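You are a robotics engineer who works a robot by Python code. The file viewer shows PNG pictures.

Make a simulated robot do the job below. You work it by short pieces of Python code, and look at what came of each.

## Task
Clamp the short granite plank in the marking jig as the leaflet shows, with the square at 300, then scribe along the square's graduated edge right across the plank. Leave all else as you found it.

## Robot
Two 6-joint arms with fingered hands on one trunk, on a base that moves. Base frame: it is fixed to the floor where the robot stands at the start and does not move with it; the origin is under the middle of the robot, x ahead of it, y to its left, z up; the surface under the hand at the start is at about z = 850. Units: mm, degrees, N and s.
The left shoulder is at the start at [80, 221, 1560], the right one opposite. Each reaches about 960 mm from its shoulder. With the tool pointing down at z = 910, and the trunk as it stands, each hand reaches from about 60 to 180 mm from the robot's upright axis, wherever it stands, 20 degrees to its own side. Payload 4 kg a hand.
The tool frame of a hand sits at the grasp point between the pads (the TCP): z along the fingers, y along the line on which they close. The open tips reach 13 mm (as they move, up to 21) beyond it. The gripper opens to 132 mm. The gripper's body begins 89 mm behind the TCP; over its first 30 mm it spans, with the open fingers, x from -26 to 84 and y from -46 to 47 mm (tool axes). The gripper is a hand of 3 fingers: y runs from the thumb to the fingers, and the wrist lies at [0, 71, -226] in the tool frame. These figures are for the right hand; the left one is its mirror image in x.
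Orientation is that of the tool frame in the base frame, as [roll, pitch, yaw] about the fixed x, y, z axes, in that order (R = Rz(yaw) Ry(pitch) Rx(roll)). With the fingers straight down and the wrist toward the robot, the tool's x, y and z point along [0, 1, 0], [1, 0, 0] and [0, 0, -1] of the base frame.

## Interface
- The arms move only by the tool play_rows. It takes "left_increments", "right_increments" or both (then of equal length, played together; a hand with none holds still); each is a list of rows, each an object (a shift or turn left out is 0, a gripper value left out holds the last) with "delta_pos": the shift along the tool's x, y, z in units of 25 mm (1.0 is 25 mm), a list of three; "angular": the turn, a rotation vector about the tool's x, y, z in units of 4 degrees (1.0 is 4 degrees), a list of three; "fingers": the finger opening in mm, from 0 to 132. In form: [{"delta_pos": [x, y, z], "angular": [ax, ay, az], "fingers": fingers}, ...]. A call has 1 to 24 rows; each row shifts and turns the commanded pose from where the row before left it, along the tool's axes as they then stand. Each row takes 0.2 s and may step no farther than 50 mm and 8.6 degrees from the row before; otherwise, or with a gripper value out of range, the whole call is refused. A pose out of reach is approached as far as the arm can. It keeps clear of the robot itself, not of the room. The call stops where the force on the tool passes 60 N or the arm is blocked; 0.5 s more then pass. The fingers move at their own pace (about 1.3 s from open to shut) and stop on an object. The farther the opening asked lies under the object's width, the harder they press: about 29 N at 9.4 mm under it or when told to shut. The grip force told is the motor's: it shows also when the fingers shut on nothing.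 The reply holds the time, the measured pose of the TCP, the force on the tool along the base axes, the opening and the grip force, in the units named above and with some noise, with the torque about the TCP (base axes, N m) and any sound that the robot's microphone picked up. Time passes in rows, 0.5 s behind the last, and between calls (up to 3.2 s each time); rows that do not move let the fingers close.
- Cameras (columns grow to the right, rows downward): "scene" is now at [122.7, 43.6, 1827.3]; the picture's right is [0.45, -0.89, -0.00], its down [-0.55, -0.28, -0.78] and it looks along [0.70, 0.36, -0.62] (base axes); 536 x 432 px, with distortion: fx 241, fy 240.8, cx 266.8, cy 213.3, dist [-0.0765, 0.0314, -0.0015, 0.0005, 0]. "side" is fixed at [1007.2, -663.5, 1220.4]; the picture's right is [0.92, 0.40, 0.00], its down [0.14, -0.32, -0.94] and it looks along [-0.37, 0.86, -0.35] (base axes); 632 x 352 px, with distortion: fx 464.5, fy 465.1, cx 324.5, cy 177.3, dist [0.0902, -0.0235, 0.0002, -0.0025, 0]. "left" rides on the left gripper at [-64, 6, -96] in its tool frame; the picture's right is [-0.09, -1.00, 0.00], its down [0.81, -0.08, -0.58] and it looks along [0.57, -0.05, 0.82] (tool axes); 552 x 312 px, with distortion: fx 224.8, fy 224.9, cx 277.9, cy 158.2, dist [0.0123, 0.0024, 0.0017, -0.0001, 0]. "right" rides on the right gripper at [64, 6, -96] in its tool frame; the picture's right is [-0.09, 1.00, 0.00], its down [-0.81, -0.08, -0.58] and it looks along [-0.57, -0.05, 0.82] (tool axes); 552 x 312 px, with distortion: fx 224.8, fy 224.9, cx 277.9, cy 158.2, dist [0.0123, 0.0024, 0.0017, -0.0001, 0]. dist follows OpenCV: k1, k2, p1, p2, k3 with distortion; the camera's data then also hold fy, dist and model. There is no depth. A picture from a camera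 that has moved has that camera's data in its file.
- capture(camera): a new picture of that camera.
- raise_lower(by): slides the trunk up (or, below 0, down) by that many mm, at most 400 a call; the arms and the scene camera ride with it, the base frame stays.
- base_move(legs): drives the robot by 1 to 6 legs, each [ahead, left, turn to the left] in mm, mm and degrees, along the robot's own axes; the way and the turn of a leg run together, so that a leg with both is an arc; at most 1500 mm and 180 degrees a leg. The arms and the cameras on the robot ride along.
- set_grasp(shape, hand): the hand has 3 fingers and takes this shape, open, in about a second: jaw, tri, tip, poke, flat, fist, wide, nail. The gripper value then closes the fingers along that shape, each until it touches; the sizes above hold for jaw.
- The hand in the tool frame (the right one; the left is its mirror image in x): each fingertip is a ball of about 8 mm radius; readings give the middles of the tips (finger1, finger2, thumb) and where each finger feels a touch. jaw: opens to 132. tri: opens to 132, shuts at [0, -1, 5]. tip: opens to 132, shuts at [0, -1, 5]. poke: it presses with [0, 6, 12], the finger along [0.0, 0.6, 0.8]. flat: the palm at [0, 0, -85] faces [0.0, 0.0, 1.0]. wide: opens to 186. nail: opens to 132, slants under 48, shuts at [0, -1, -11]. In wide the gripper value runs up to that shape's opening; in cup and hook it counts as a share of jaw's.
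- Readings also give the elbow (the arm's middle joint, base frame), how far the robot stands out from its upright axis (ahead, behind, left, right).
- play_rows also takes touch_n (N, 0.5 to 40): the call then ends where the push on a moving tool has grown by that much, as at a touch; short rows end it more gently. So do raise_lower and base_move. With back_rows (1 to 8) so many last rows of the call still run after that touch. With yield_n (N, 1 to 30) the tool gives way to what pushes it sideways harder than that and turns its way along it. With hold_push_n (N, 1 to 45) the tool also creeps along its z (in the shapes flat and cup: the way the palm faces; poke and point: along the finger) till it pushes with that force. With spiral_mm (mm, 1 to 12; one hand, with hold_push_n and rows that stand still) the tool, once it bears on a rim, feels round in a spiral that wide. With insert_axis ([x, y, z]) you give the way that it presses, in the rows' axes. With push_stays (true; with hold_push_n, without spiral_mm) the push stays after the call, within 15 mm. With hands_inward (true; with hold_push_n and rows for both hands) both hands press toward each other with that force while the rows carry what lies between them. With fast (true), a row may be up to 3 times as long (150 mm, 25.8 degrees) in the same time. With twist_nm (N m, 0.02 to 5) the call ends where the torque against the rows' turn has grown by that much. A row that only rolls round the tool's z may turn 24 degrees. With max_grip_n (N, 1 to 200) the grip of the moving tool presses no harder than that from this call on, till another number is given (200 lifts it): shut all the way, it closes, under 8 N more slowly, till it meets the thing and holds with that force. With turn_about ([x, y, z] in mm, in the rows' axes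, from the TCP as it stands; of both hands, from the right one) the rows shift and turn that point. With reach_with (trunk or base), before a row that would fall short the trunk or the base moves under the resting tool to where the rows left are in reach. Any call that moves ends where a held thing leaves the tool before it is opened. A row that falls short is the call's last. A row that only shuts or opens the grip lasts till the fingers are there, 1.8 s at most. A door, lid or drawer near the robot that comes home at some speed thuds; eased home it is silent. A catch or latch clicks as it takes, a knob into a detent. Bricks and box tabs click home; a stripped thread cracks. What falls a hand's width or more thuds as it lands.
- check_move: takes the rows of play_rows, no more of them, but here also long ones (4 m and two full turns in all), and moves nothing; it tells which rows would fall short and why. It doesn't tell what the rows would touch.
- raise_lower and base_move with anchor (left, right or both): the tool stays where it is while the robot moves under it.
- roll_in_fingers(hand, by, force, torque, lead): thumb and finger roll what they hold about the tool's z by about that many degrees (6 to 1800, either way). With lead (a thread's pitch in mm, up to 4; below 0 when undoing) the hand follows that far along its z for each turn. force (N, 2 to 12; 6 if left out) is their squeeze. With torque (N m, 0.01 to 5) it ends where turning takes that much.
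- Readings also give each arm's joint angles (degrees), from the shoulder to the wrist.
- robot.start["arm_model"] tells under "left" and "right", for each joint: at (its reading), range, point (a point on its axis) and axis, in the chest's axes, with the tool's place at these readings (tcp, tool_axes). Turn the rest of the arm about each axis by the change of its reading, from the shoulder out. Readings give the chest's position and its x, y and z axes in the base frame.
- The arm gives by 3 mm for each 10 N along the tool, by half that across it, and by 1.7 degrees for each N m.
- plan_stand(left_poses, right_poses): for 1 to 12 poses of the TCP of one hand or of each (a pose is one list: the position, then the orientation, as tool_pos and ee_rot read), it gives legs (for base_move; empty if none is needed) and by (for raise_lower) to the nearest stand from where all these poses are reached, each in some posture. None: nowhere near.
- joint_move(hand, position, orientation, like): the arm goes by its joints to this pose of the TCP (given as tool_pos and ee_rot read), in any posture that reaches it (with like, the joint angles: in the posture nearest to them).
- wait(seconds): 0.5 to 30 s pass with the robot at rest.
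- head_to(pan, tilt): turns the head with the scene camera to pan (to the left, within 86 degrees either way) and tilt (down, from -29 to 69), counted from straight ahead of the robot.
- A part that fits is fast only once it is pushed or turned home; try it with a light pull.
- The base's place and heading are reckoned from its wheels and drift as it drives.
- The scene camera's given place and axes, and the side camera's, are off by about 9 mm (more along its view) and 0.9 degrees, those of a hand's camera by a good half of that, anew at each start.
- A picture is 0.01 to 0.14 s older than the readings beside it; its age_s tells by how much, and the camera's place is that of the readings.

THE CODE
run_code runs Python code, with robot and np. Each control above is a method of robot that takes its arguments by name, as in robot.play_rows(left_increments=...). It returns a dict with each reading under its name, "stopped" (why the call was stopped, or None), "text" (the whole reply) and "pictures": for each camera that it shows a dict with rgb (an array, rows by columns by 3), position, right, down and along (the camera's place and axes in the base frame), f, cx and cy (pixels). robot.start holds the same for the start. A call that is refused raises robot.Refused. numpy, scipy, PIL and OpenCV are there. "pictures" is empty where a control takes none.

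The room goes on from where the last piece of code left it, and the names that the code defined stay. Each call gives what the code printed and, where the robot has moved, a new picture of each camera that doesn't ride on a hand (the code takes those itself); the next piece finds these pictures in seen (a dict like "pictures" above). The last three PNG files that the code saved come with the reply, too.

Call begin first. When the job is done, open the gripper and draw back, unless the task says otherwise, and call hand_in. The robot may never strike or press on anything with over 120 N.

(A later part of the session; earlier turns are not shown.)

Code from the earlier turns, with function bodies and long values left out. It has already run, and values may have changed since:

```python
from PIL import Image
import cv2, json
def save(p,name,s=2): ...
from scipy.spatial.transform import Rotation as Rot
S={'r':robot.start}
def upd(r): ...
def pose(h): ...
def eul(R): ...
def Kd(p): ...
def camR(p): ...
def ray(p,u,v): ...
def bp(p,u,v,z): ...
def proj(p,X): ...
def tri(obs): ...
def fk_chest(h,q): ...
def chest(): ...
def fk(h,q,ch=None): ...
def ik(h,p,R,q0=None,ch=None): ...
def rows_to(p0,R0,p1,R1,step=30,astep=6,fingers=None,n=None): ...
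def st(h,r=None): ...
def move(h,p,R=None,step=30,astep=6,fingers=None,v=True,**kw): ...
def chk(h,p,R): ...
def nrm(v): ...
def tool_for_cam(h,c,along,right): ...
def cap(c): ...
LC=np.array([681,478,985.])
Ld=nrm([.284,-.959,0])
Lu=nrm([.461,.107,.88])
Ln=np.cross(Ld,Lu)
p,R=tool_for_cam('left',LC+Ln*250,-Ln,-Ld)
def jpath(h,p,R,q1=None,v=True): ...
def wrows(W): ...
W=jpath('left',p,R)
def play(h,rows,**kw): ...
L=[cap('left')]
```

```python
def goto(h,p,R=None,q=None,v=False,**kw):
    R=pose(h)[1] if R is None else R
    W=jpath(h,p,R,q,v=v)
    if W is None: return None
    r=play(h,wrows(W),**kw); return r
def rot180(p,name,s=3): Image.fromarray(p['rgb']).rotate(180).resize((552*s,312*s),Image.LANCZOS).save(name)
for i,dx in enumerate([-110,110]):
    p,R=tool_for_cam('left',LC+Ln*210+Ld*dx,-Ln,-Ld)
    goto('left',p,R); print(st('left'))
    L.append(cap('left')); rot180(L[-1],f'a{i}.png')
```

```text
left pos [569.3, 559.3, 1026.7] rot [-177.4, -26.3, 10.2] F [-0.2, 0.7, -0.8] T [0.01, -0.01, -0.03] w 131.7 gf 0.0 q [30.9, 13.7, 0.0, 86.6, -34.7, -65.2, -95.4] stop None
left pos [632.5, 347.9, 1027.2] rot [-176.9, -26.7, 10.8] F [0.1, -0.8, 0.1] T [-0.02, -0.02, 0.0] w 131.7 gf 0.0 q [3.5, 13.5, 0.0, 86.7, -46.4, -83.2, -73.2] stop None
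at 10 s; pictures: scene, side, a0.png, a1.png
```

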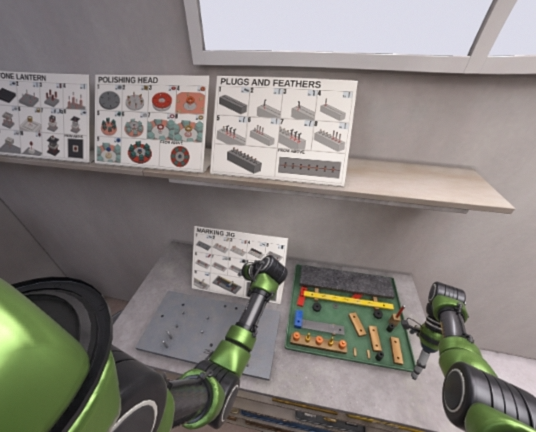

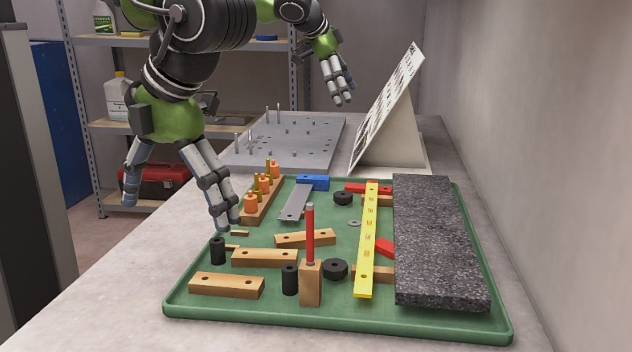

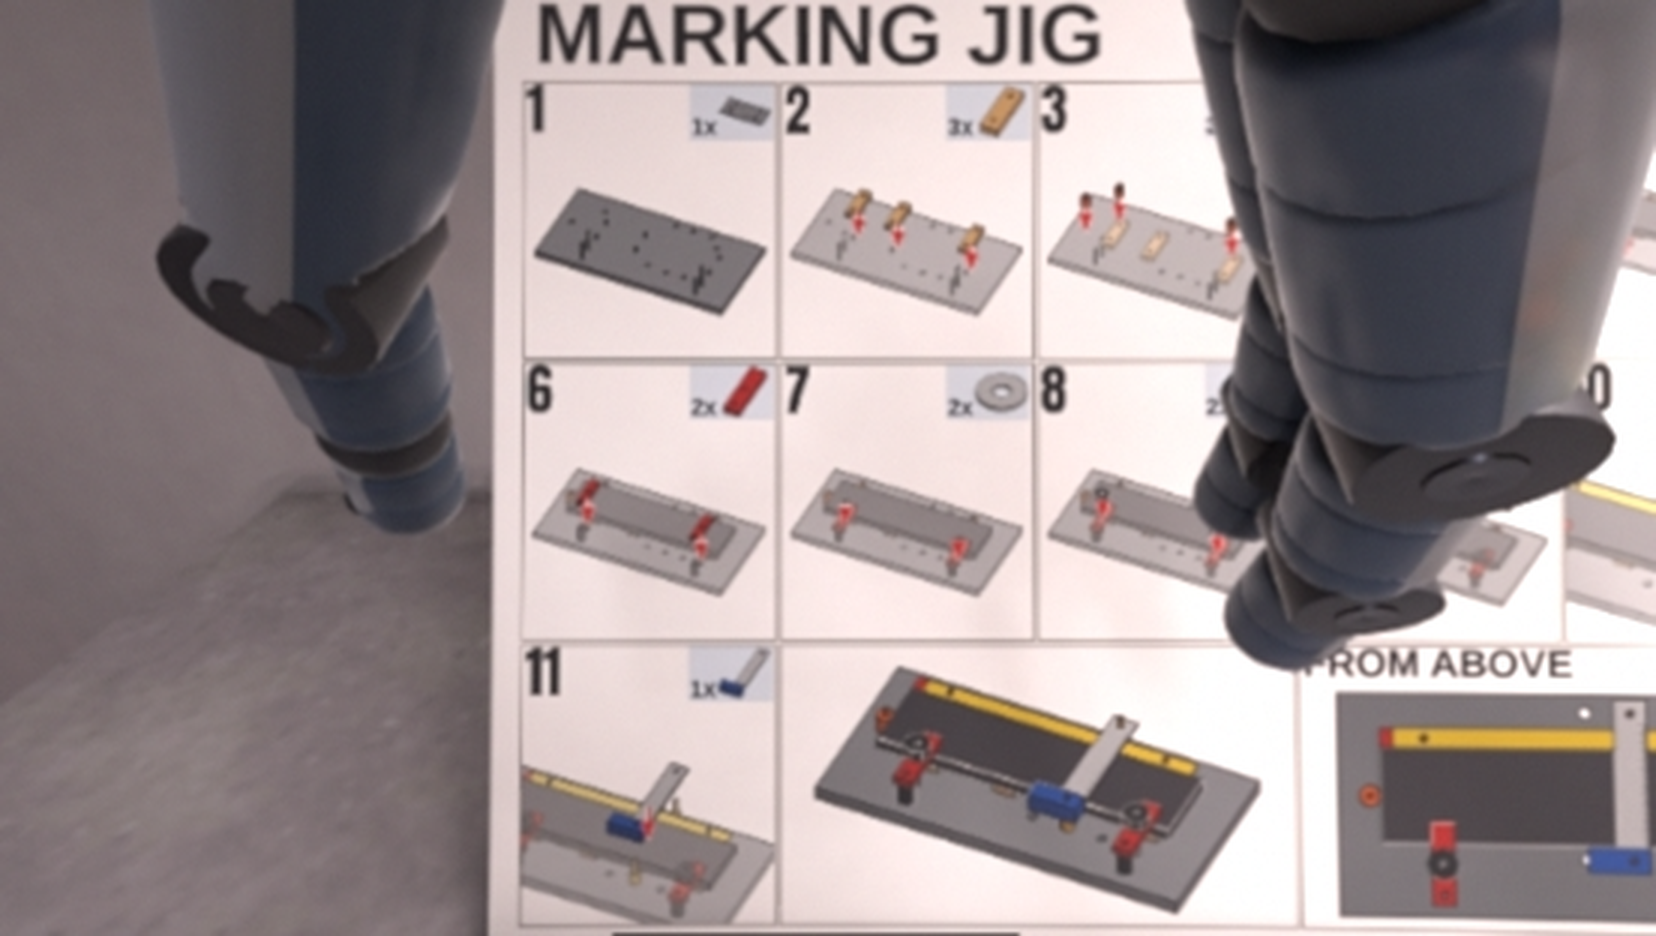

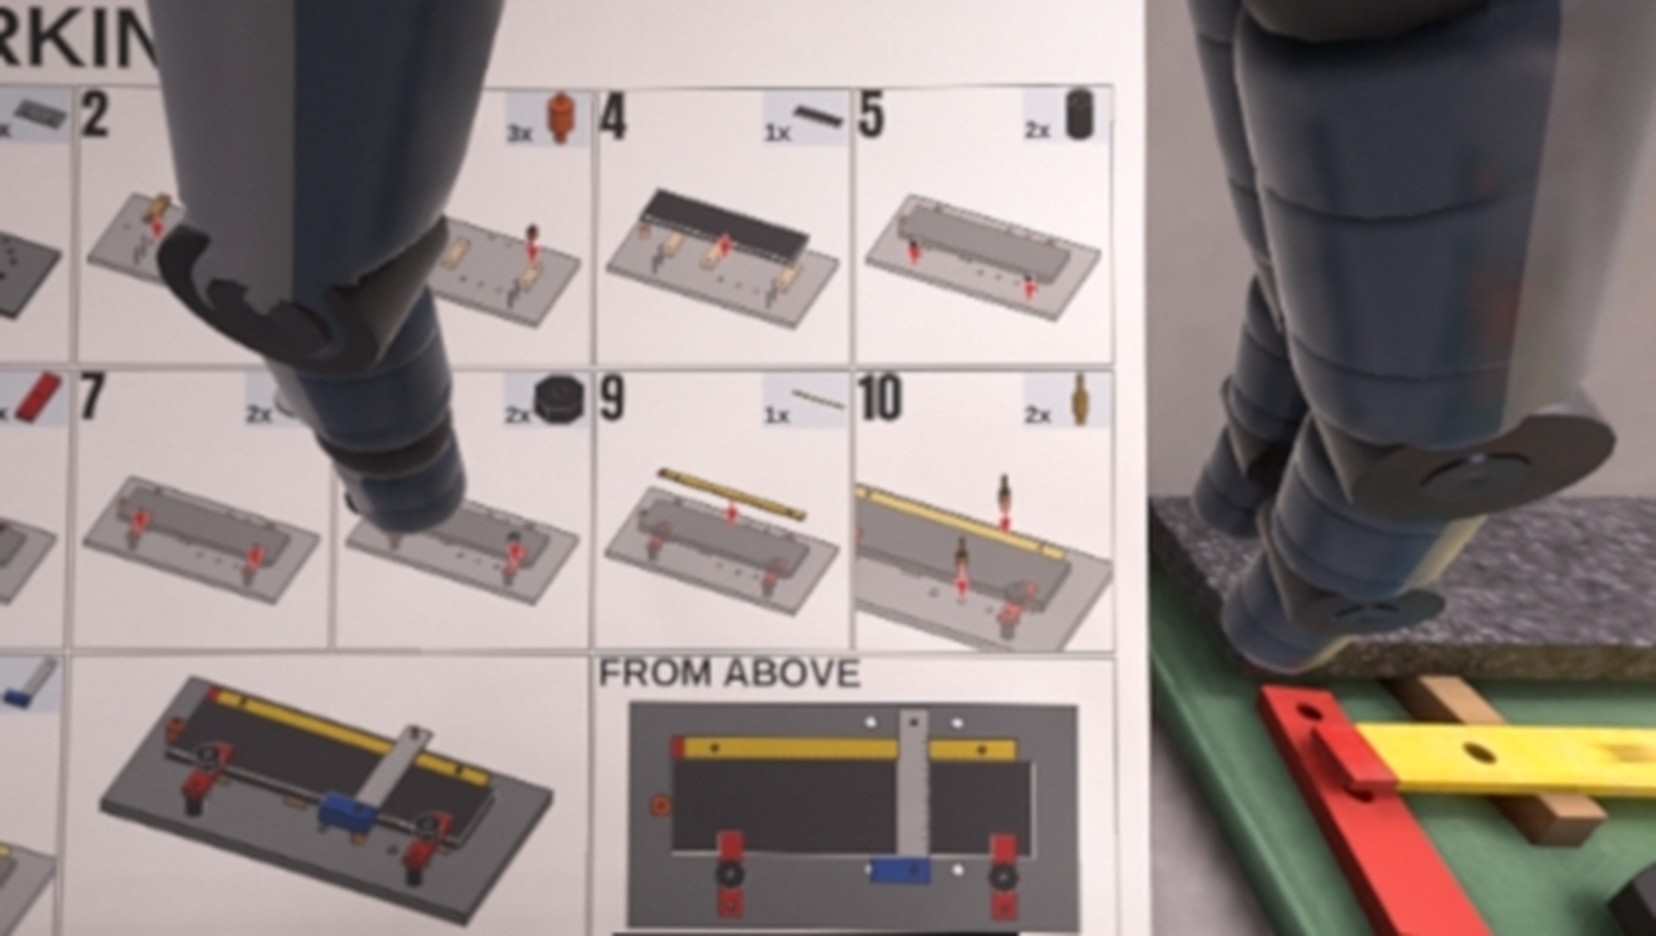

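```python
def r3(p,u,v): return (p,551-((u+.5)/3-.5),311-((v+.5)/3-.5))
pts=[]
for o in [[r3(L[0],494,144),r3(L[1],778,82),r3(L[2],76,86)],[r3(L[0],494,611),r3(L[1],778,642),r3(L[2],69,653)],[r3(L[0],922,611),r3(L[1],1298,644),r3(L[2],591,654)],[r3(L[0],1138,141),r3(L[2],854,88)],[r3(L[0],1138,375),r3(L[2],854,368)],[r3(L[0],494,846),r3(L[1],778,925)]]:
    X,e=tri(o); pts.append(X); print(X,e,(X-LC)@Ln,(X-LC)@Ld,(X-LC)@Lu)
```

```text
[ 702.6  612.  1086.7] [2.390705924979535, 0.30480567392842467, 2.17094186678035] -3.6573704616248106 -122.30748450443765 113.92901180746979
[620.9 588.  932.5] [1.879586416248461, 0.030210697525830523, 1.878594156235905] -1.6050946447158658 -122.56968459196383 -62.22719490234548
[664.9 432.5 933.7] [1.6617481415642439, 0.17866215228762447, 1.5337637137080868] 0.7296959114421269 39.02229774133102 -57.485463347140524
[ 770.   379.1 1086.7] [1.4618978292384464, 1.4618978292384452] -2.336594269790348 120.06821045865827 120.07247626138849
[ 729.1  367.1 1010.7] [1.3296366170883704, 1.3296366170881377] -0.7370681845763373 119.95599618809621 32.89545985470993
[580.  575.6 857.2] [0.6750648564034952, 0.6750648564035395] 0.4827604102633143 -122.2174277446407 -148.67612707827226
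at 10 s; pictures: none, as the robot has not moved
```

```python
def ortho(p,O,ex,ey,xr,yr,res):
    xs=np.arange(xr[0],xr[1],res); ys=np.arange(yr[1],yr[0],-res)
    X,Y=np.meshgrid(xs,ys); P=O+X[...,None]*ex+Y[...,None]*ey
    uv=proj(p,P.reshape(-1,3)).reshape(X.shape+(2,)).astype(np.float32)
    return cv2.remap(p['rgb'],uv[...,0],uv[...,1],cv2.INTER_CUBIC)
def sharpen(im,s=3,a=1.0):
    f=im.astype(np.float32); return np.clip(f+a*(f-cv2.GaussianBlur(f,(0,0),s)),0,255).astype(np.uint8)
def capn(c,n=4):
    ps=[cap(c) for i in range(n)]; p=dict(ps[-1]); p['rgb']=np.mean([q['rgb'] for q in ps],0).round().astype(np.uint8)
    for k in ['position','right','down','along']: p[k]=np.mean([q[k] for q in ps],0)
    return p
LL={}
for name,(dx,dy) in dict(above=(115,-60),fin=(-40,-60),s11=(-130,-60)).items():
    p,R=tool_for_cam('left',LC+Ln*158+Ld*dx+Lu*dy,-Ln,-Ld)
    goto('left',p,R); print(st('left'))
    LL[name]=capn('left')
Image.fromarray(sharpen(ortho(LL['above'],LC,Ld,Lu,(35,205),(-150,-50),.11),5)).save('a0.png')
Image.fromarray(sharpen(ortho(LL['fin'],LC,Ld,Lu,(-125,45),(-150,-50),.11),5)).save('a1.png')
Image.fromarray(sharpen(ortho(LL['s11'],LC,Ld,Lu,(-210,-35),(-155,30),.15),4)).save('a2.png')
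```

```text
left pos [650.3, 351.4, 951.4] rot [-177.5, -26.7, 10.5] F [0.0, 0.2, 0.6] T [-0.01, 0.02, -0.03] w 131.7 gf 0.0 q [3.9, 16.8, 0.0, 69.3, -48.0, -72.8, -63.3] stop None
left pos [605.2, 499.4, 947.1] rot [-177.2, -26.4, 10.9] F [0.1, -0.1, 0.4] T [0.02, -0.03, -0.01] w 131.7 gf 0.0 q [22.2, 15.3, 0.0, 70.9, -43.9, -60.1, -77.1] stop None
left pos [578.6, 584.9, 952.3] rot [-177.2, -26.2, 10.3] F [-0.2, -1.0, -0.3] T [-0.01, -0.01, 0.0] w 131.7 gf 0.1 q [32.7, 18.2, 0.0, 67.6, -39.4, -52.6, -86.6] stop None
at 15 s; pictures: scene, side, a0.png, a1.png, a2.png
```

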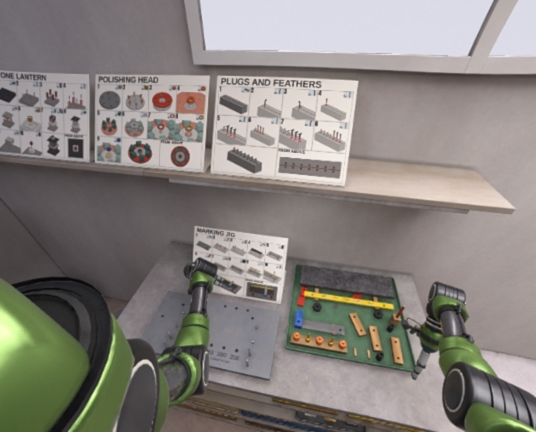

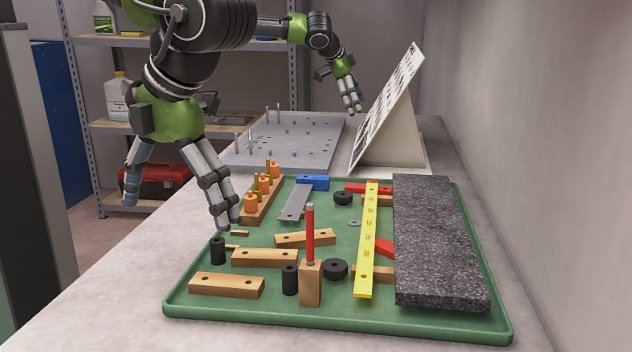

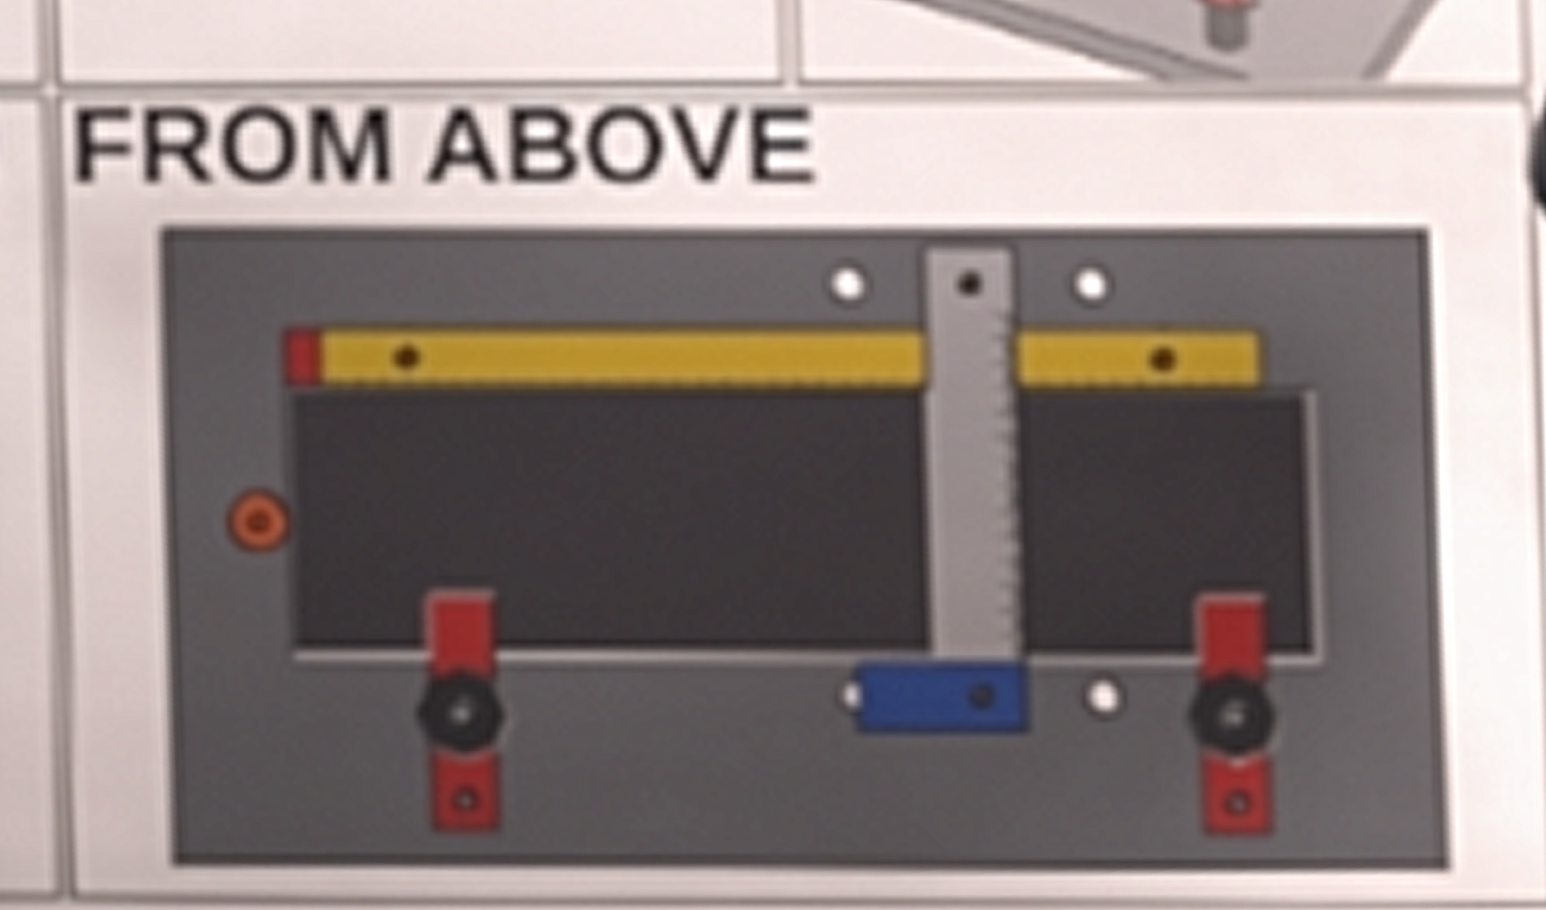

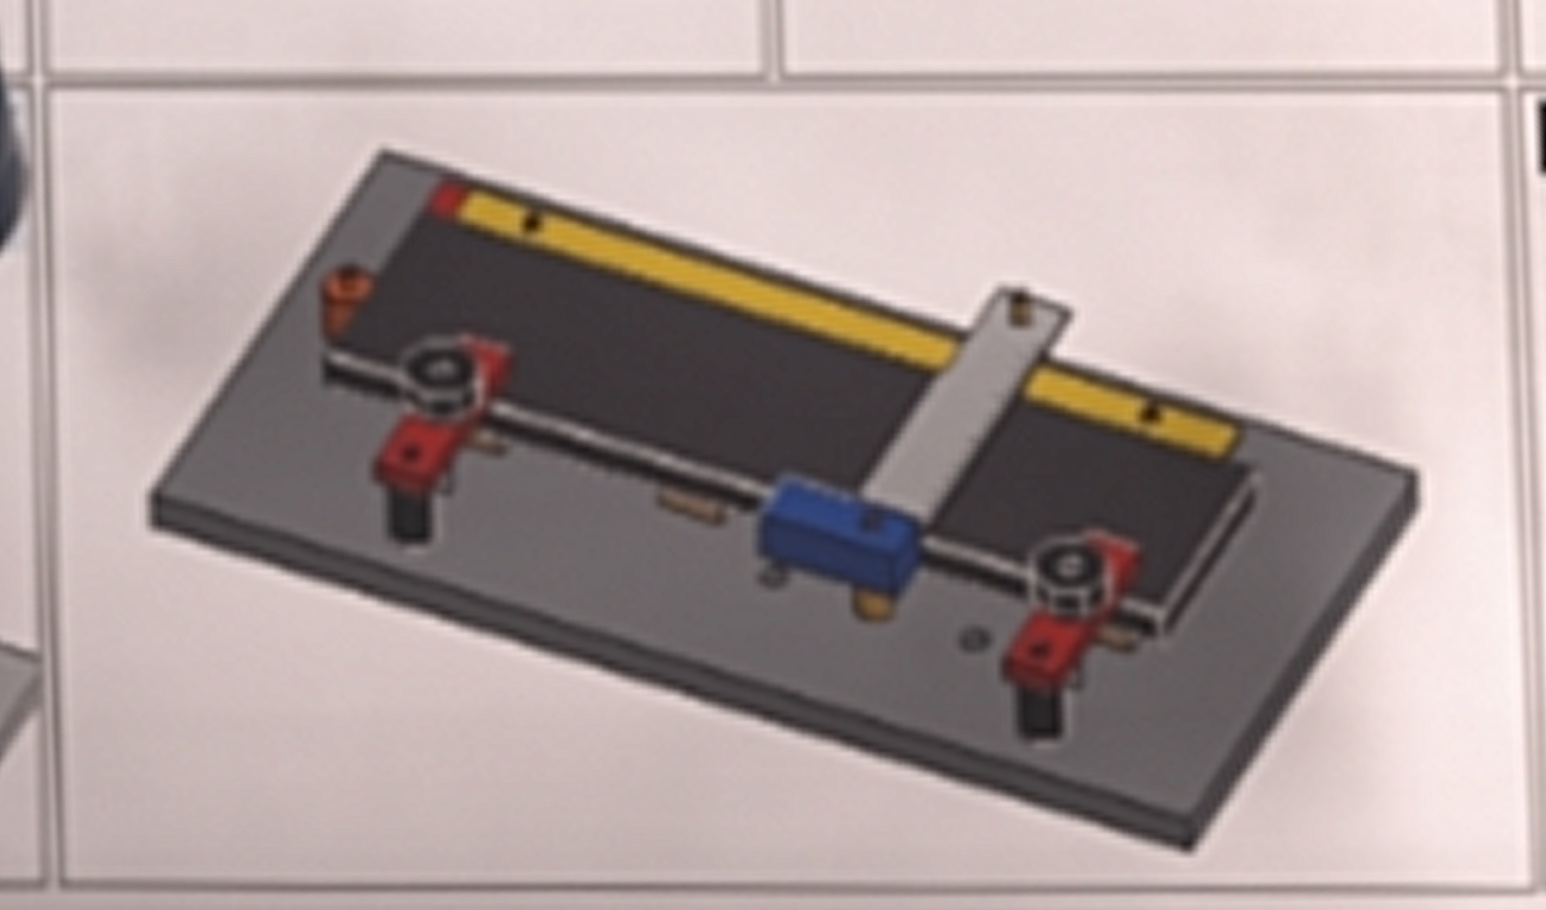

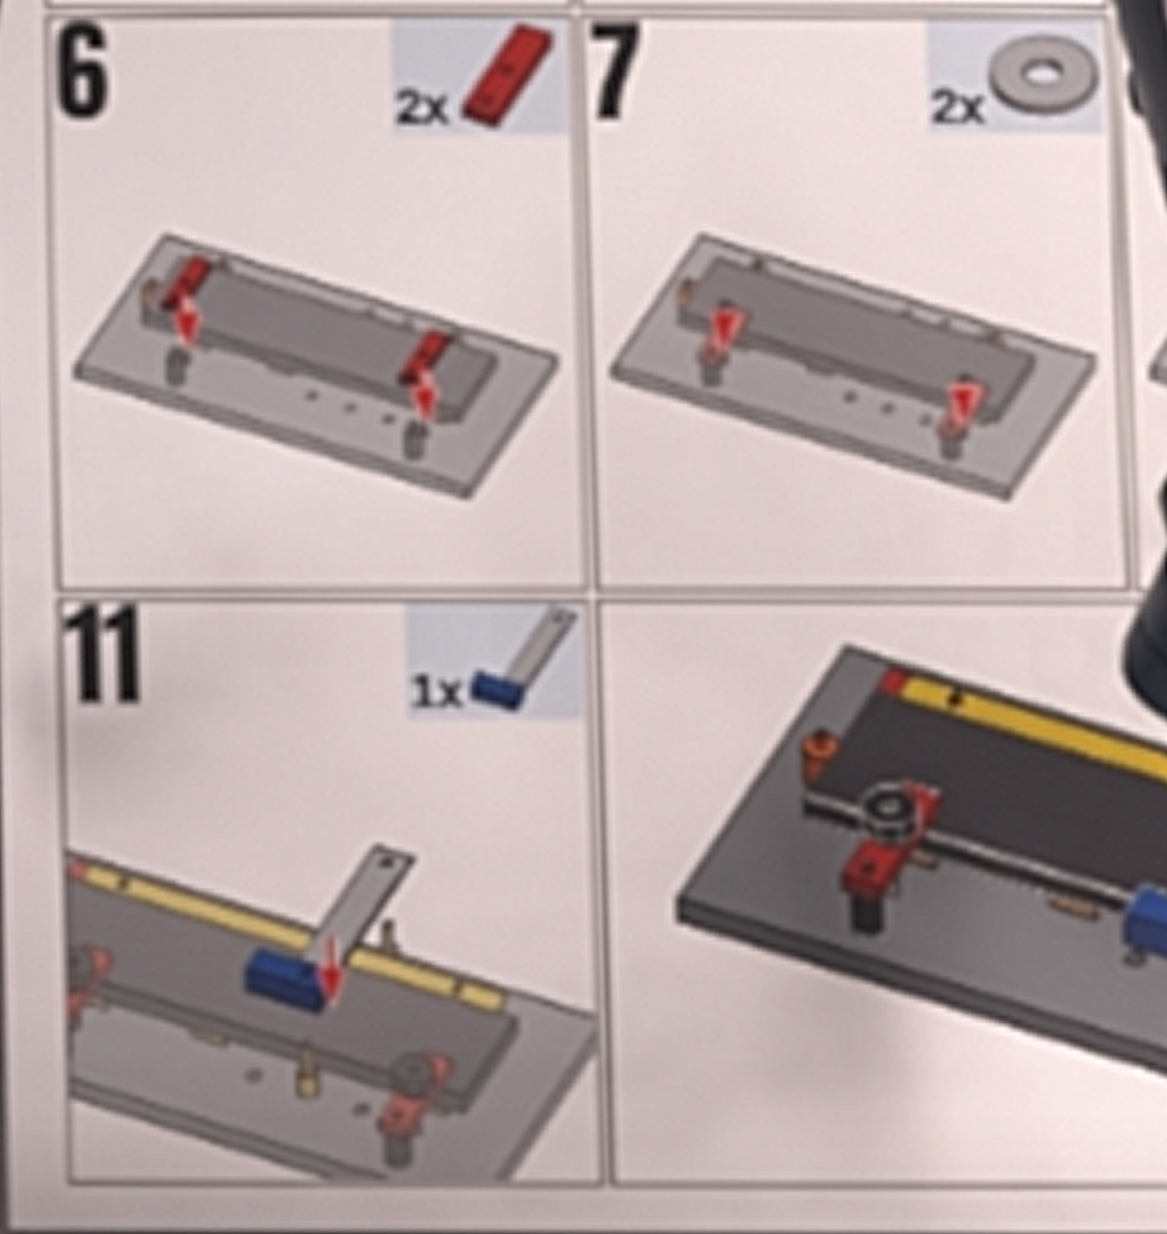

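```python
for name,(dx,dy) in dict(s12=(-120,75),s34=(20,65),s59=(130,50)).items():
    p,R=tool_for_cam('left',LC+Ln*160+Ld*dx+Lu*dy,-Ln,-Ld)
    goto('left',p,R); print(st('left'))
    LL[name]=capn('left')
Image.fromarray(sharpen(ortho(LL['s12'],LC,Ld,Lu,(-210,-35),(20,125),.11),5)).save('a0.png')
Image.fromarray(sharpen(ortho(LL['s34'],LC,Ld,Lu,(-50,125),(-50,125),.13),5)).save('a1.png')
Image.fromarray(sharpen(ortho(LL['s59'],LC,Ld,Lu,(35,210),(-60,125),.13),5)).save('a2.png')
```

```text
left pos [644.2, 591.1, 1069.4] rot [-176.9, -26.8, 10.6] F [-0.2, -0.5, -0.9] T [0.02, -0.02, -0.02] w 131.7 gf 0.0 q [29.5, 27.0, 0.0, 73.7, -36.1, -66.3, -93.5] stop None
left pos [673.0, 455.4, 1061.3] rot [-177.4, -26.3, 10.6] F [0.0, 0.6, 0.2] T [-0.01, 0.02, -0.01] w 131.7 gf 0.1 q [15.1, 23.3, 0.0, 78.4, -41.8, -76.2, -83.1] stop None
left pos [704.0, 344.1, 1044.4] rot [-177.4, -26.3, 10.6] F [0.6, 0.0, -0.1] T [0.02, 0.02, 0.01] w 131.7 gf 0.1 q [2.8, 25.3, 0.0, 72.7, -46.2, -82.0, -71.7] stop None
at 20 s; pictures: scene, side, a0.png, a1.png, a2.png
```

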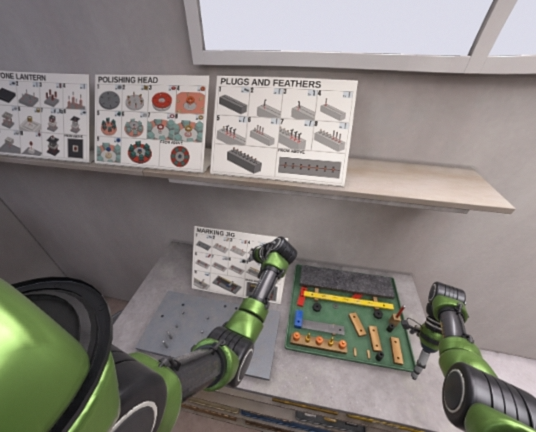

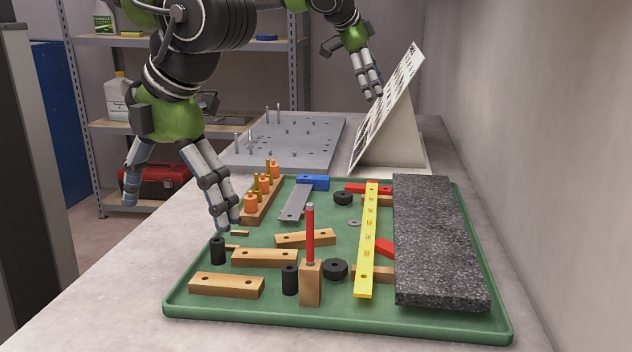

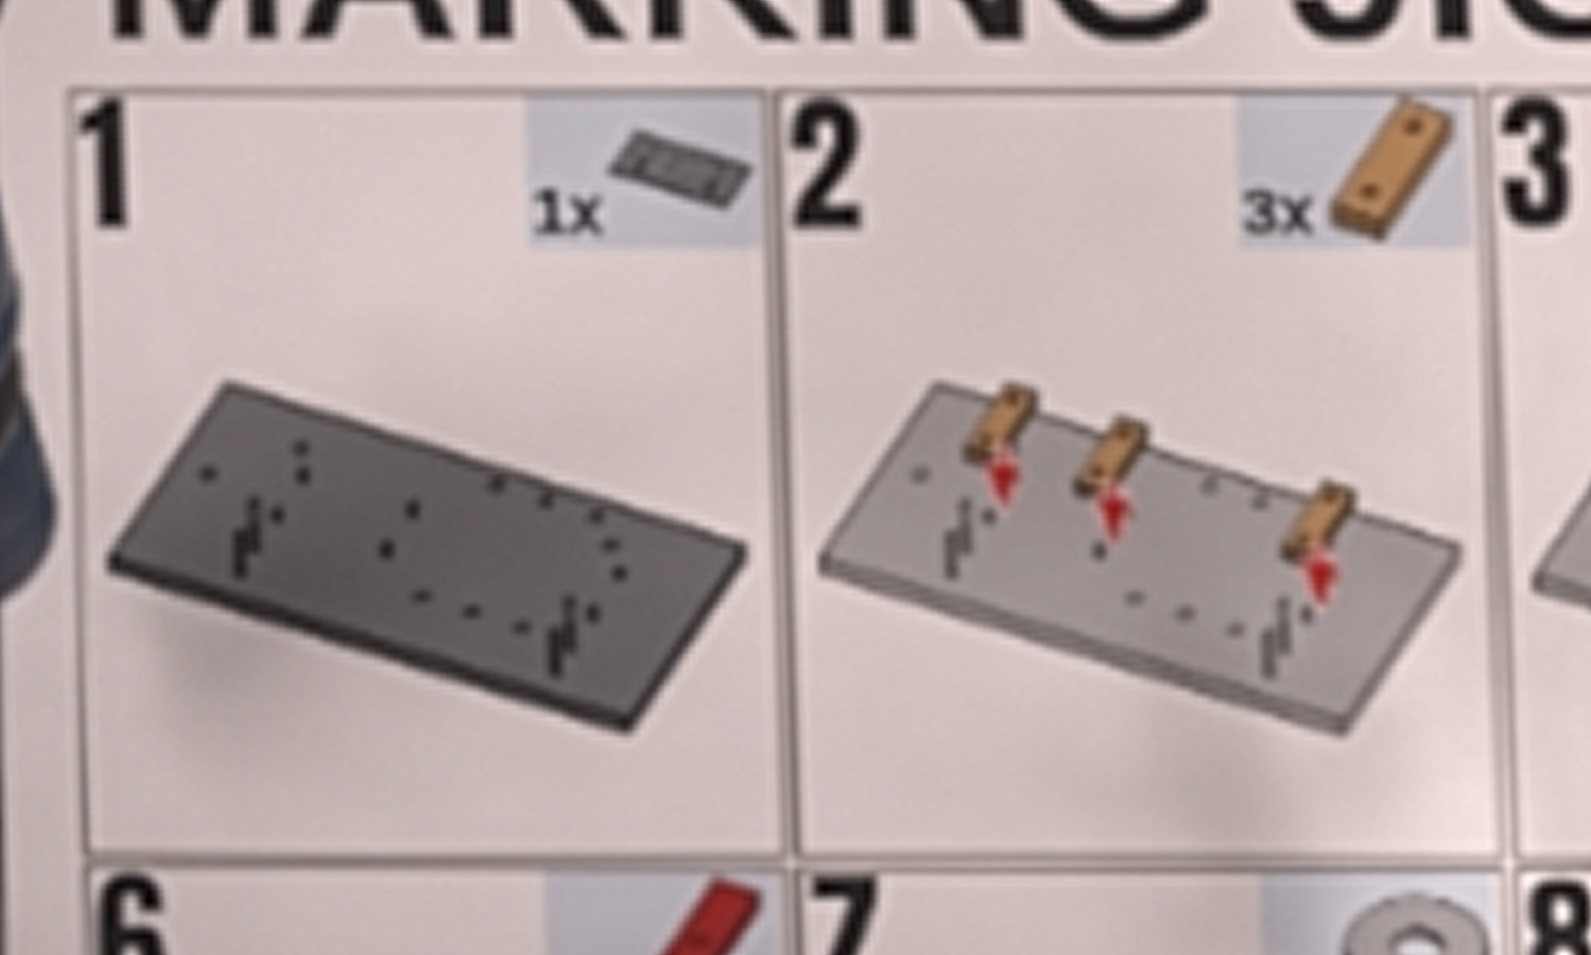

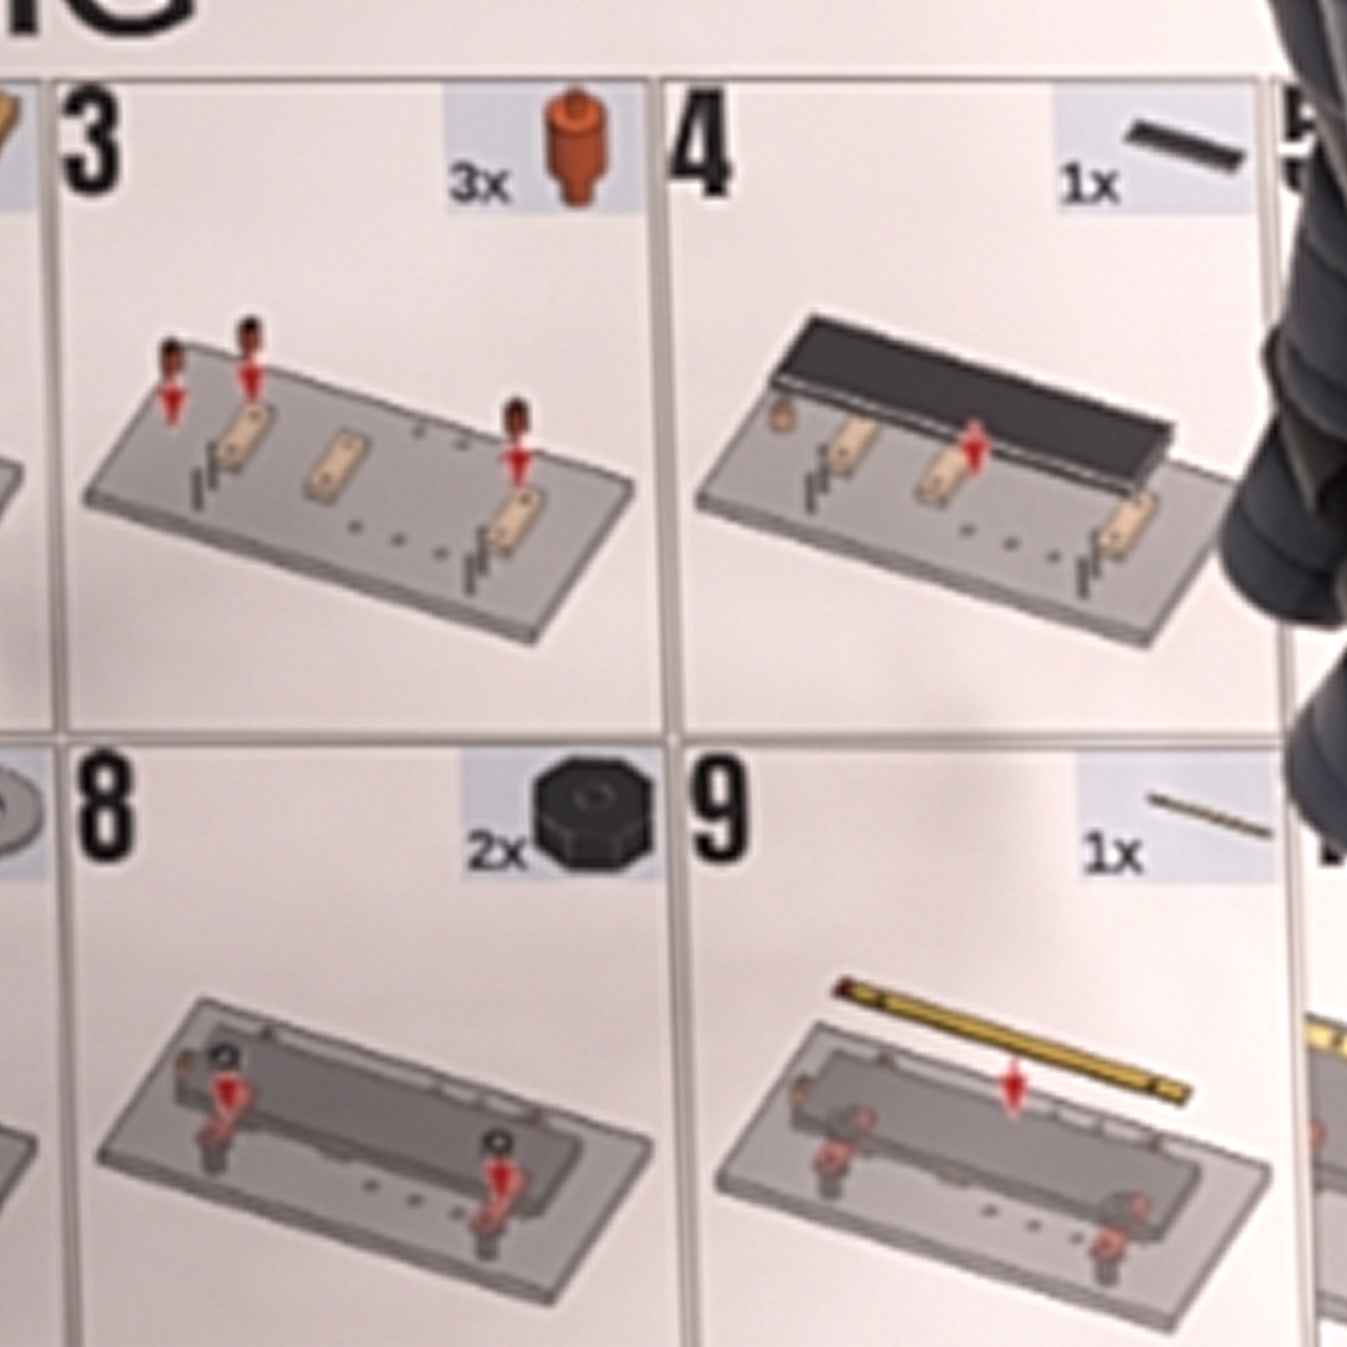

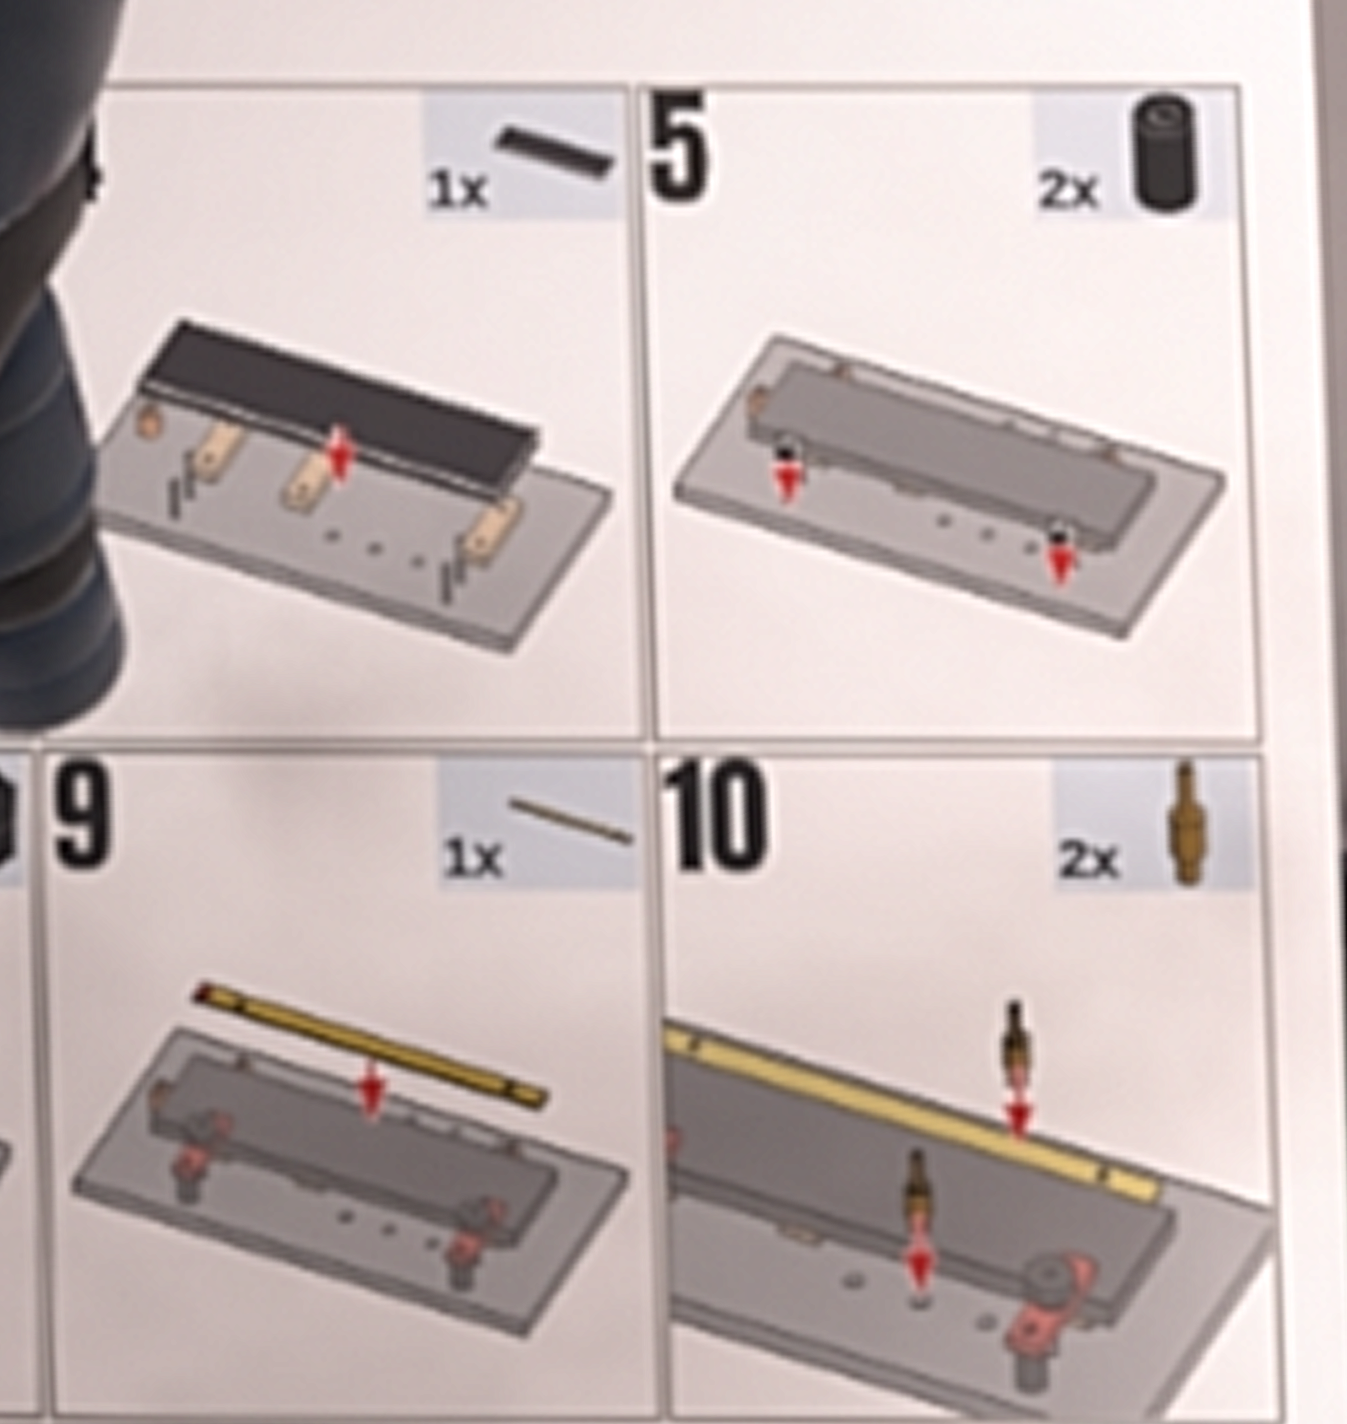

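```python
TH=np.radians(16.5)
E2=np.array([np.cos(TH),np.sin(TH),0]); E1=np.array([np.sin(TH),-np.cos(TH),0]); EZ=np.array([0,0,1.])
def T2B(a,b,z): return a*E1+b*E2+z*EZ
def B2T(P): P=np.array(P); return np.array([P@E1,P@E2,P[2]])
for P in [[484.7,746.6,850],[379.1,166.4,850],[633.8,241.9,850],[502.8,157.5,850],[633.5,-302.6,850],[1049,-188,850],[580,575.6,857],[770,379,1087]]: print(B2T(P))
goto('left',pose('left')[0]+Ln*90)
for a in [-160,-310,-460]:
    p,R=tool_for_cam('left',T2B(a,500,1110),-EZ+0.15*E2,-E1)
    print(B2T(p),ik('left',p,R))
```

```text
[-578.2  676.8  850. ]
[-51.9 410.7 850. ]
[-51.9 676.4 850. ]
[ -8.2 526.8 850. ]
[470.1 521.5 850. ]
[478.2 952.4 850. ]
[-387.2  719.6  857. ]
[-144.7  845.9 1087. ]
[-160.3  514.4  995.4] (array([   4.8,   14.8,    0. ,   79.6,  -39.7, -115. , -105.8]), 14.266945041179264)
[-310.3  514.4  995.4] (array([  22.5,   14.4,    0. ,   80.8,  -44.3, -106.5, -119.9]), 4.2580693298565033e-13)
[-460.3  514.4  995.4] (array([  39.5,   20.8,    0. ,   71.6,  -44.9,  -92.7, -130.2]), 2.516335577849114e-13)
at 21 s; pictures: scene, side
```

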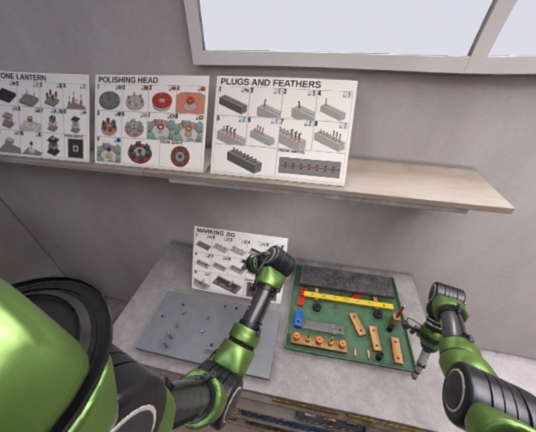

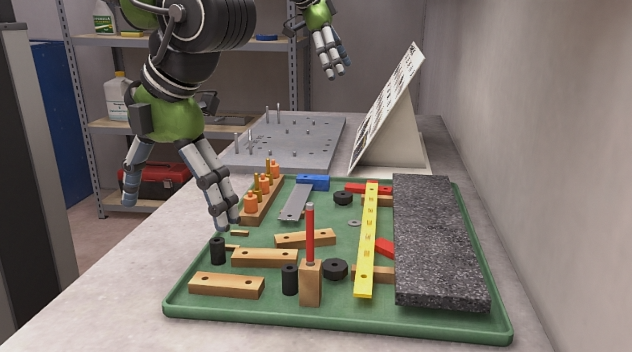

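```python
def obs(h,n=2):
    p=capn(h,n); p['tp'],p['tR']=pose(h); p['h']=h; return p
def tortho(p,z,ar,br,res=.4): return ortho(p,z*EZ,E1,E2,ar,br,res)
PV=[]
for a in [-460,-310,-170]:
    p,R=tool_for_cam('left',T2B(a,450,1100),-EZ+0.35*E2,-E1)
    goto('left',p,R); print(st('left'))
    PV.append(obs('left')); rot180(PV[-1],f'a{len(PV)-1}.png')
```

```text
left pos [336.5, 577.5, 989.6] rot [178.5, 15.7, 10.9] F [-0.8, 0.4, 0.5] T [0.0, 0.01, -0.03] w 131.7 gf 0.1 q [43.0, 9.9, 0.0, 88.6, -39.9, -87.7, -129.9] stop None
left pos [379.1, 435.2, 990.4] rot [178.7, 15.7, 11.0] F [-0.4, 0.5, 0.1] T [0.02, 0.0, -0.02] w 131.7 gf 0.2 q [23.8, 3.2, 0.0, 97.0, -42.0, -101.4, -116.6] stop None
left pos [417.5, 300.4, 992.1] rot [178.6, 16.2, 10.7] F [-0.2, 0.4, 0.0] T [0.02, 0.0, -0.05] w 131.7 gf 0.1 q [3.9, 4.2, 0.0, 96.0, -40.7, -114.7, -101.5] stop None
at 28 s; pictures: scene, side, a0.png, a1.png, a2.png
```

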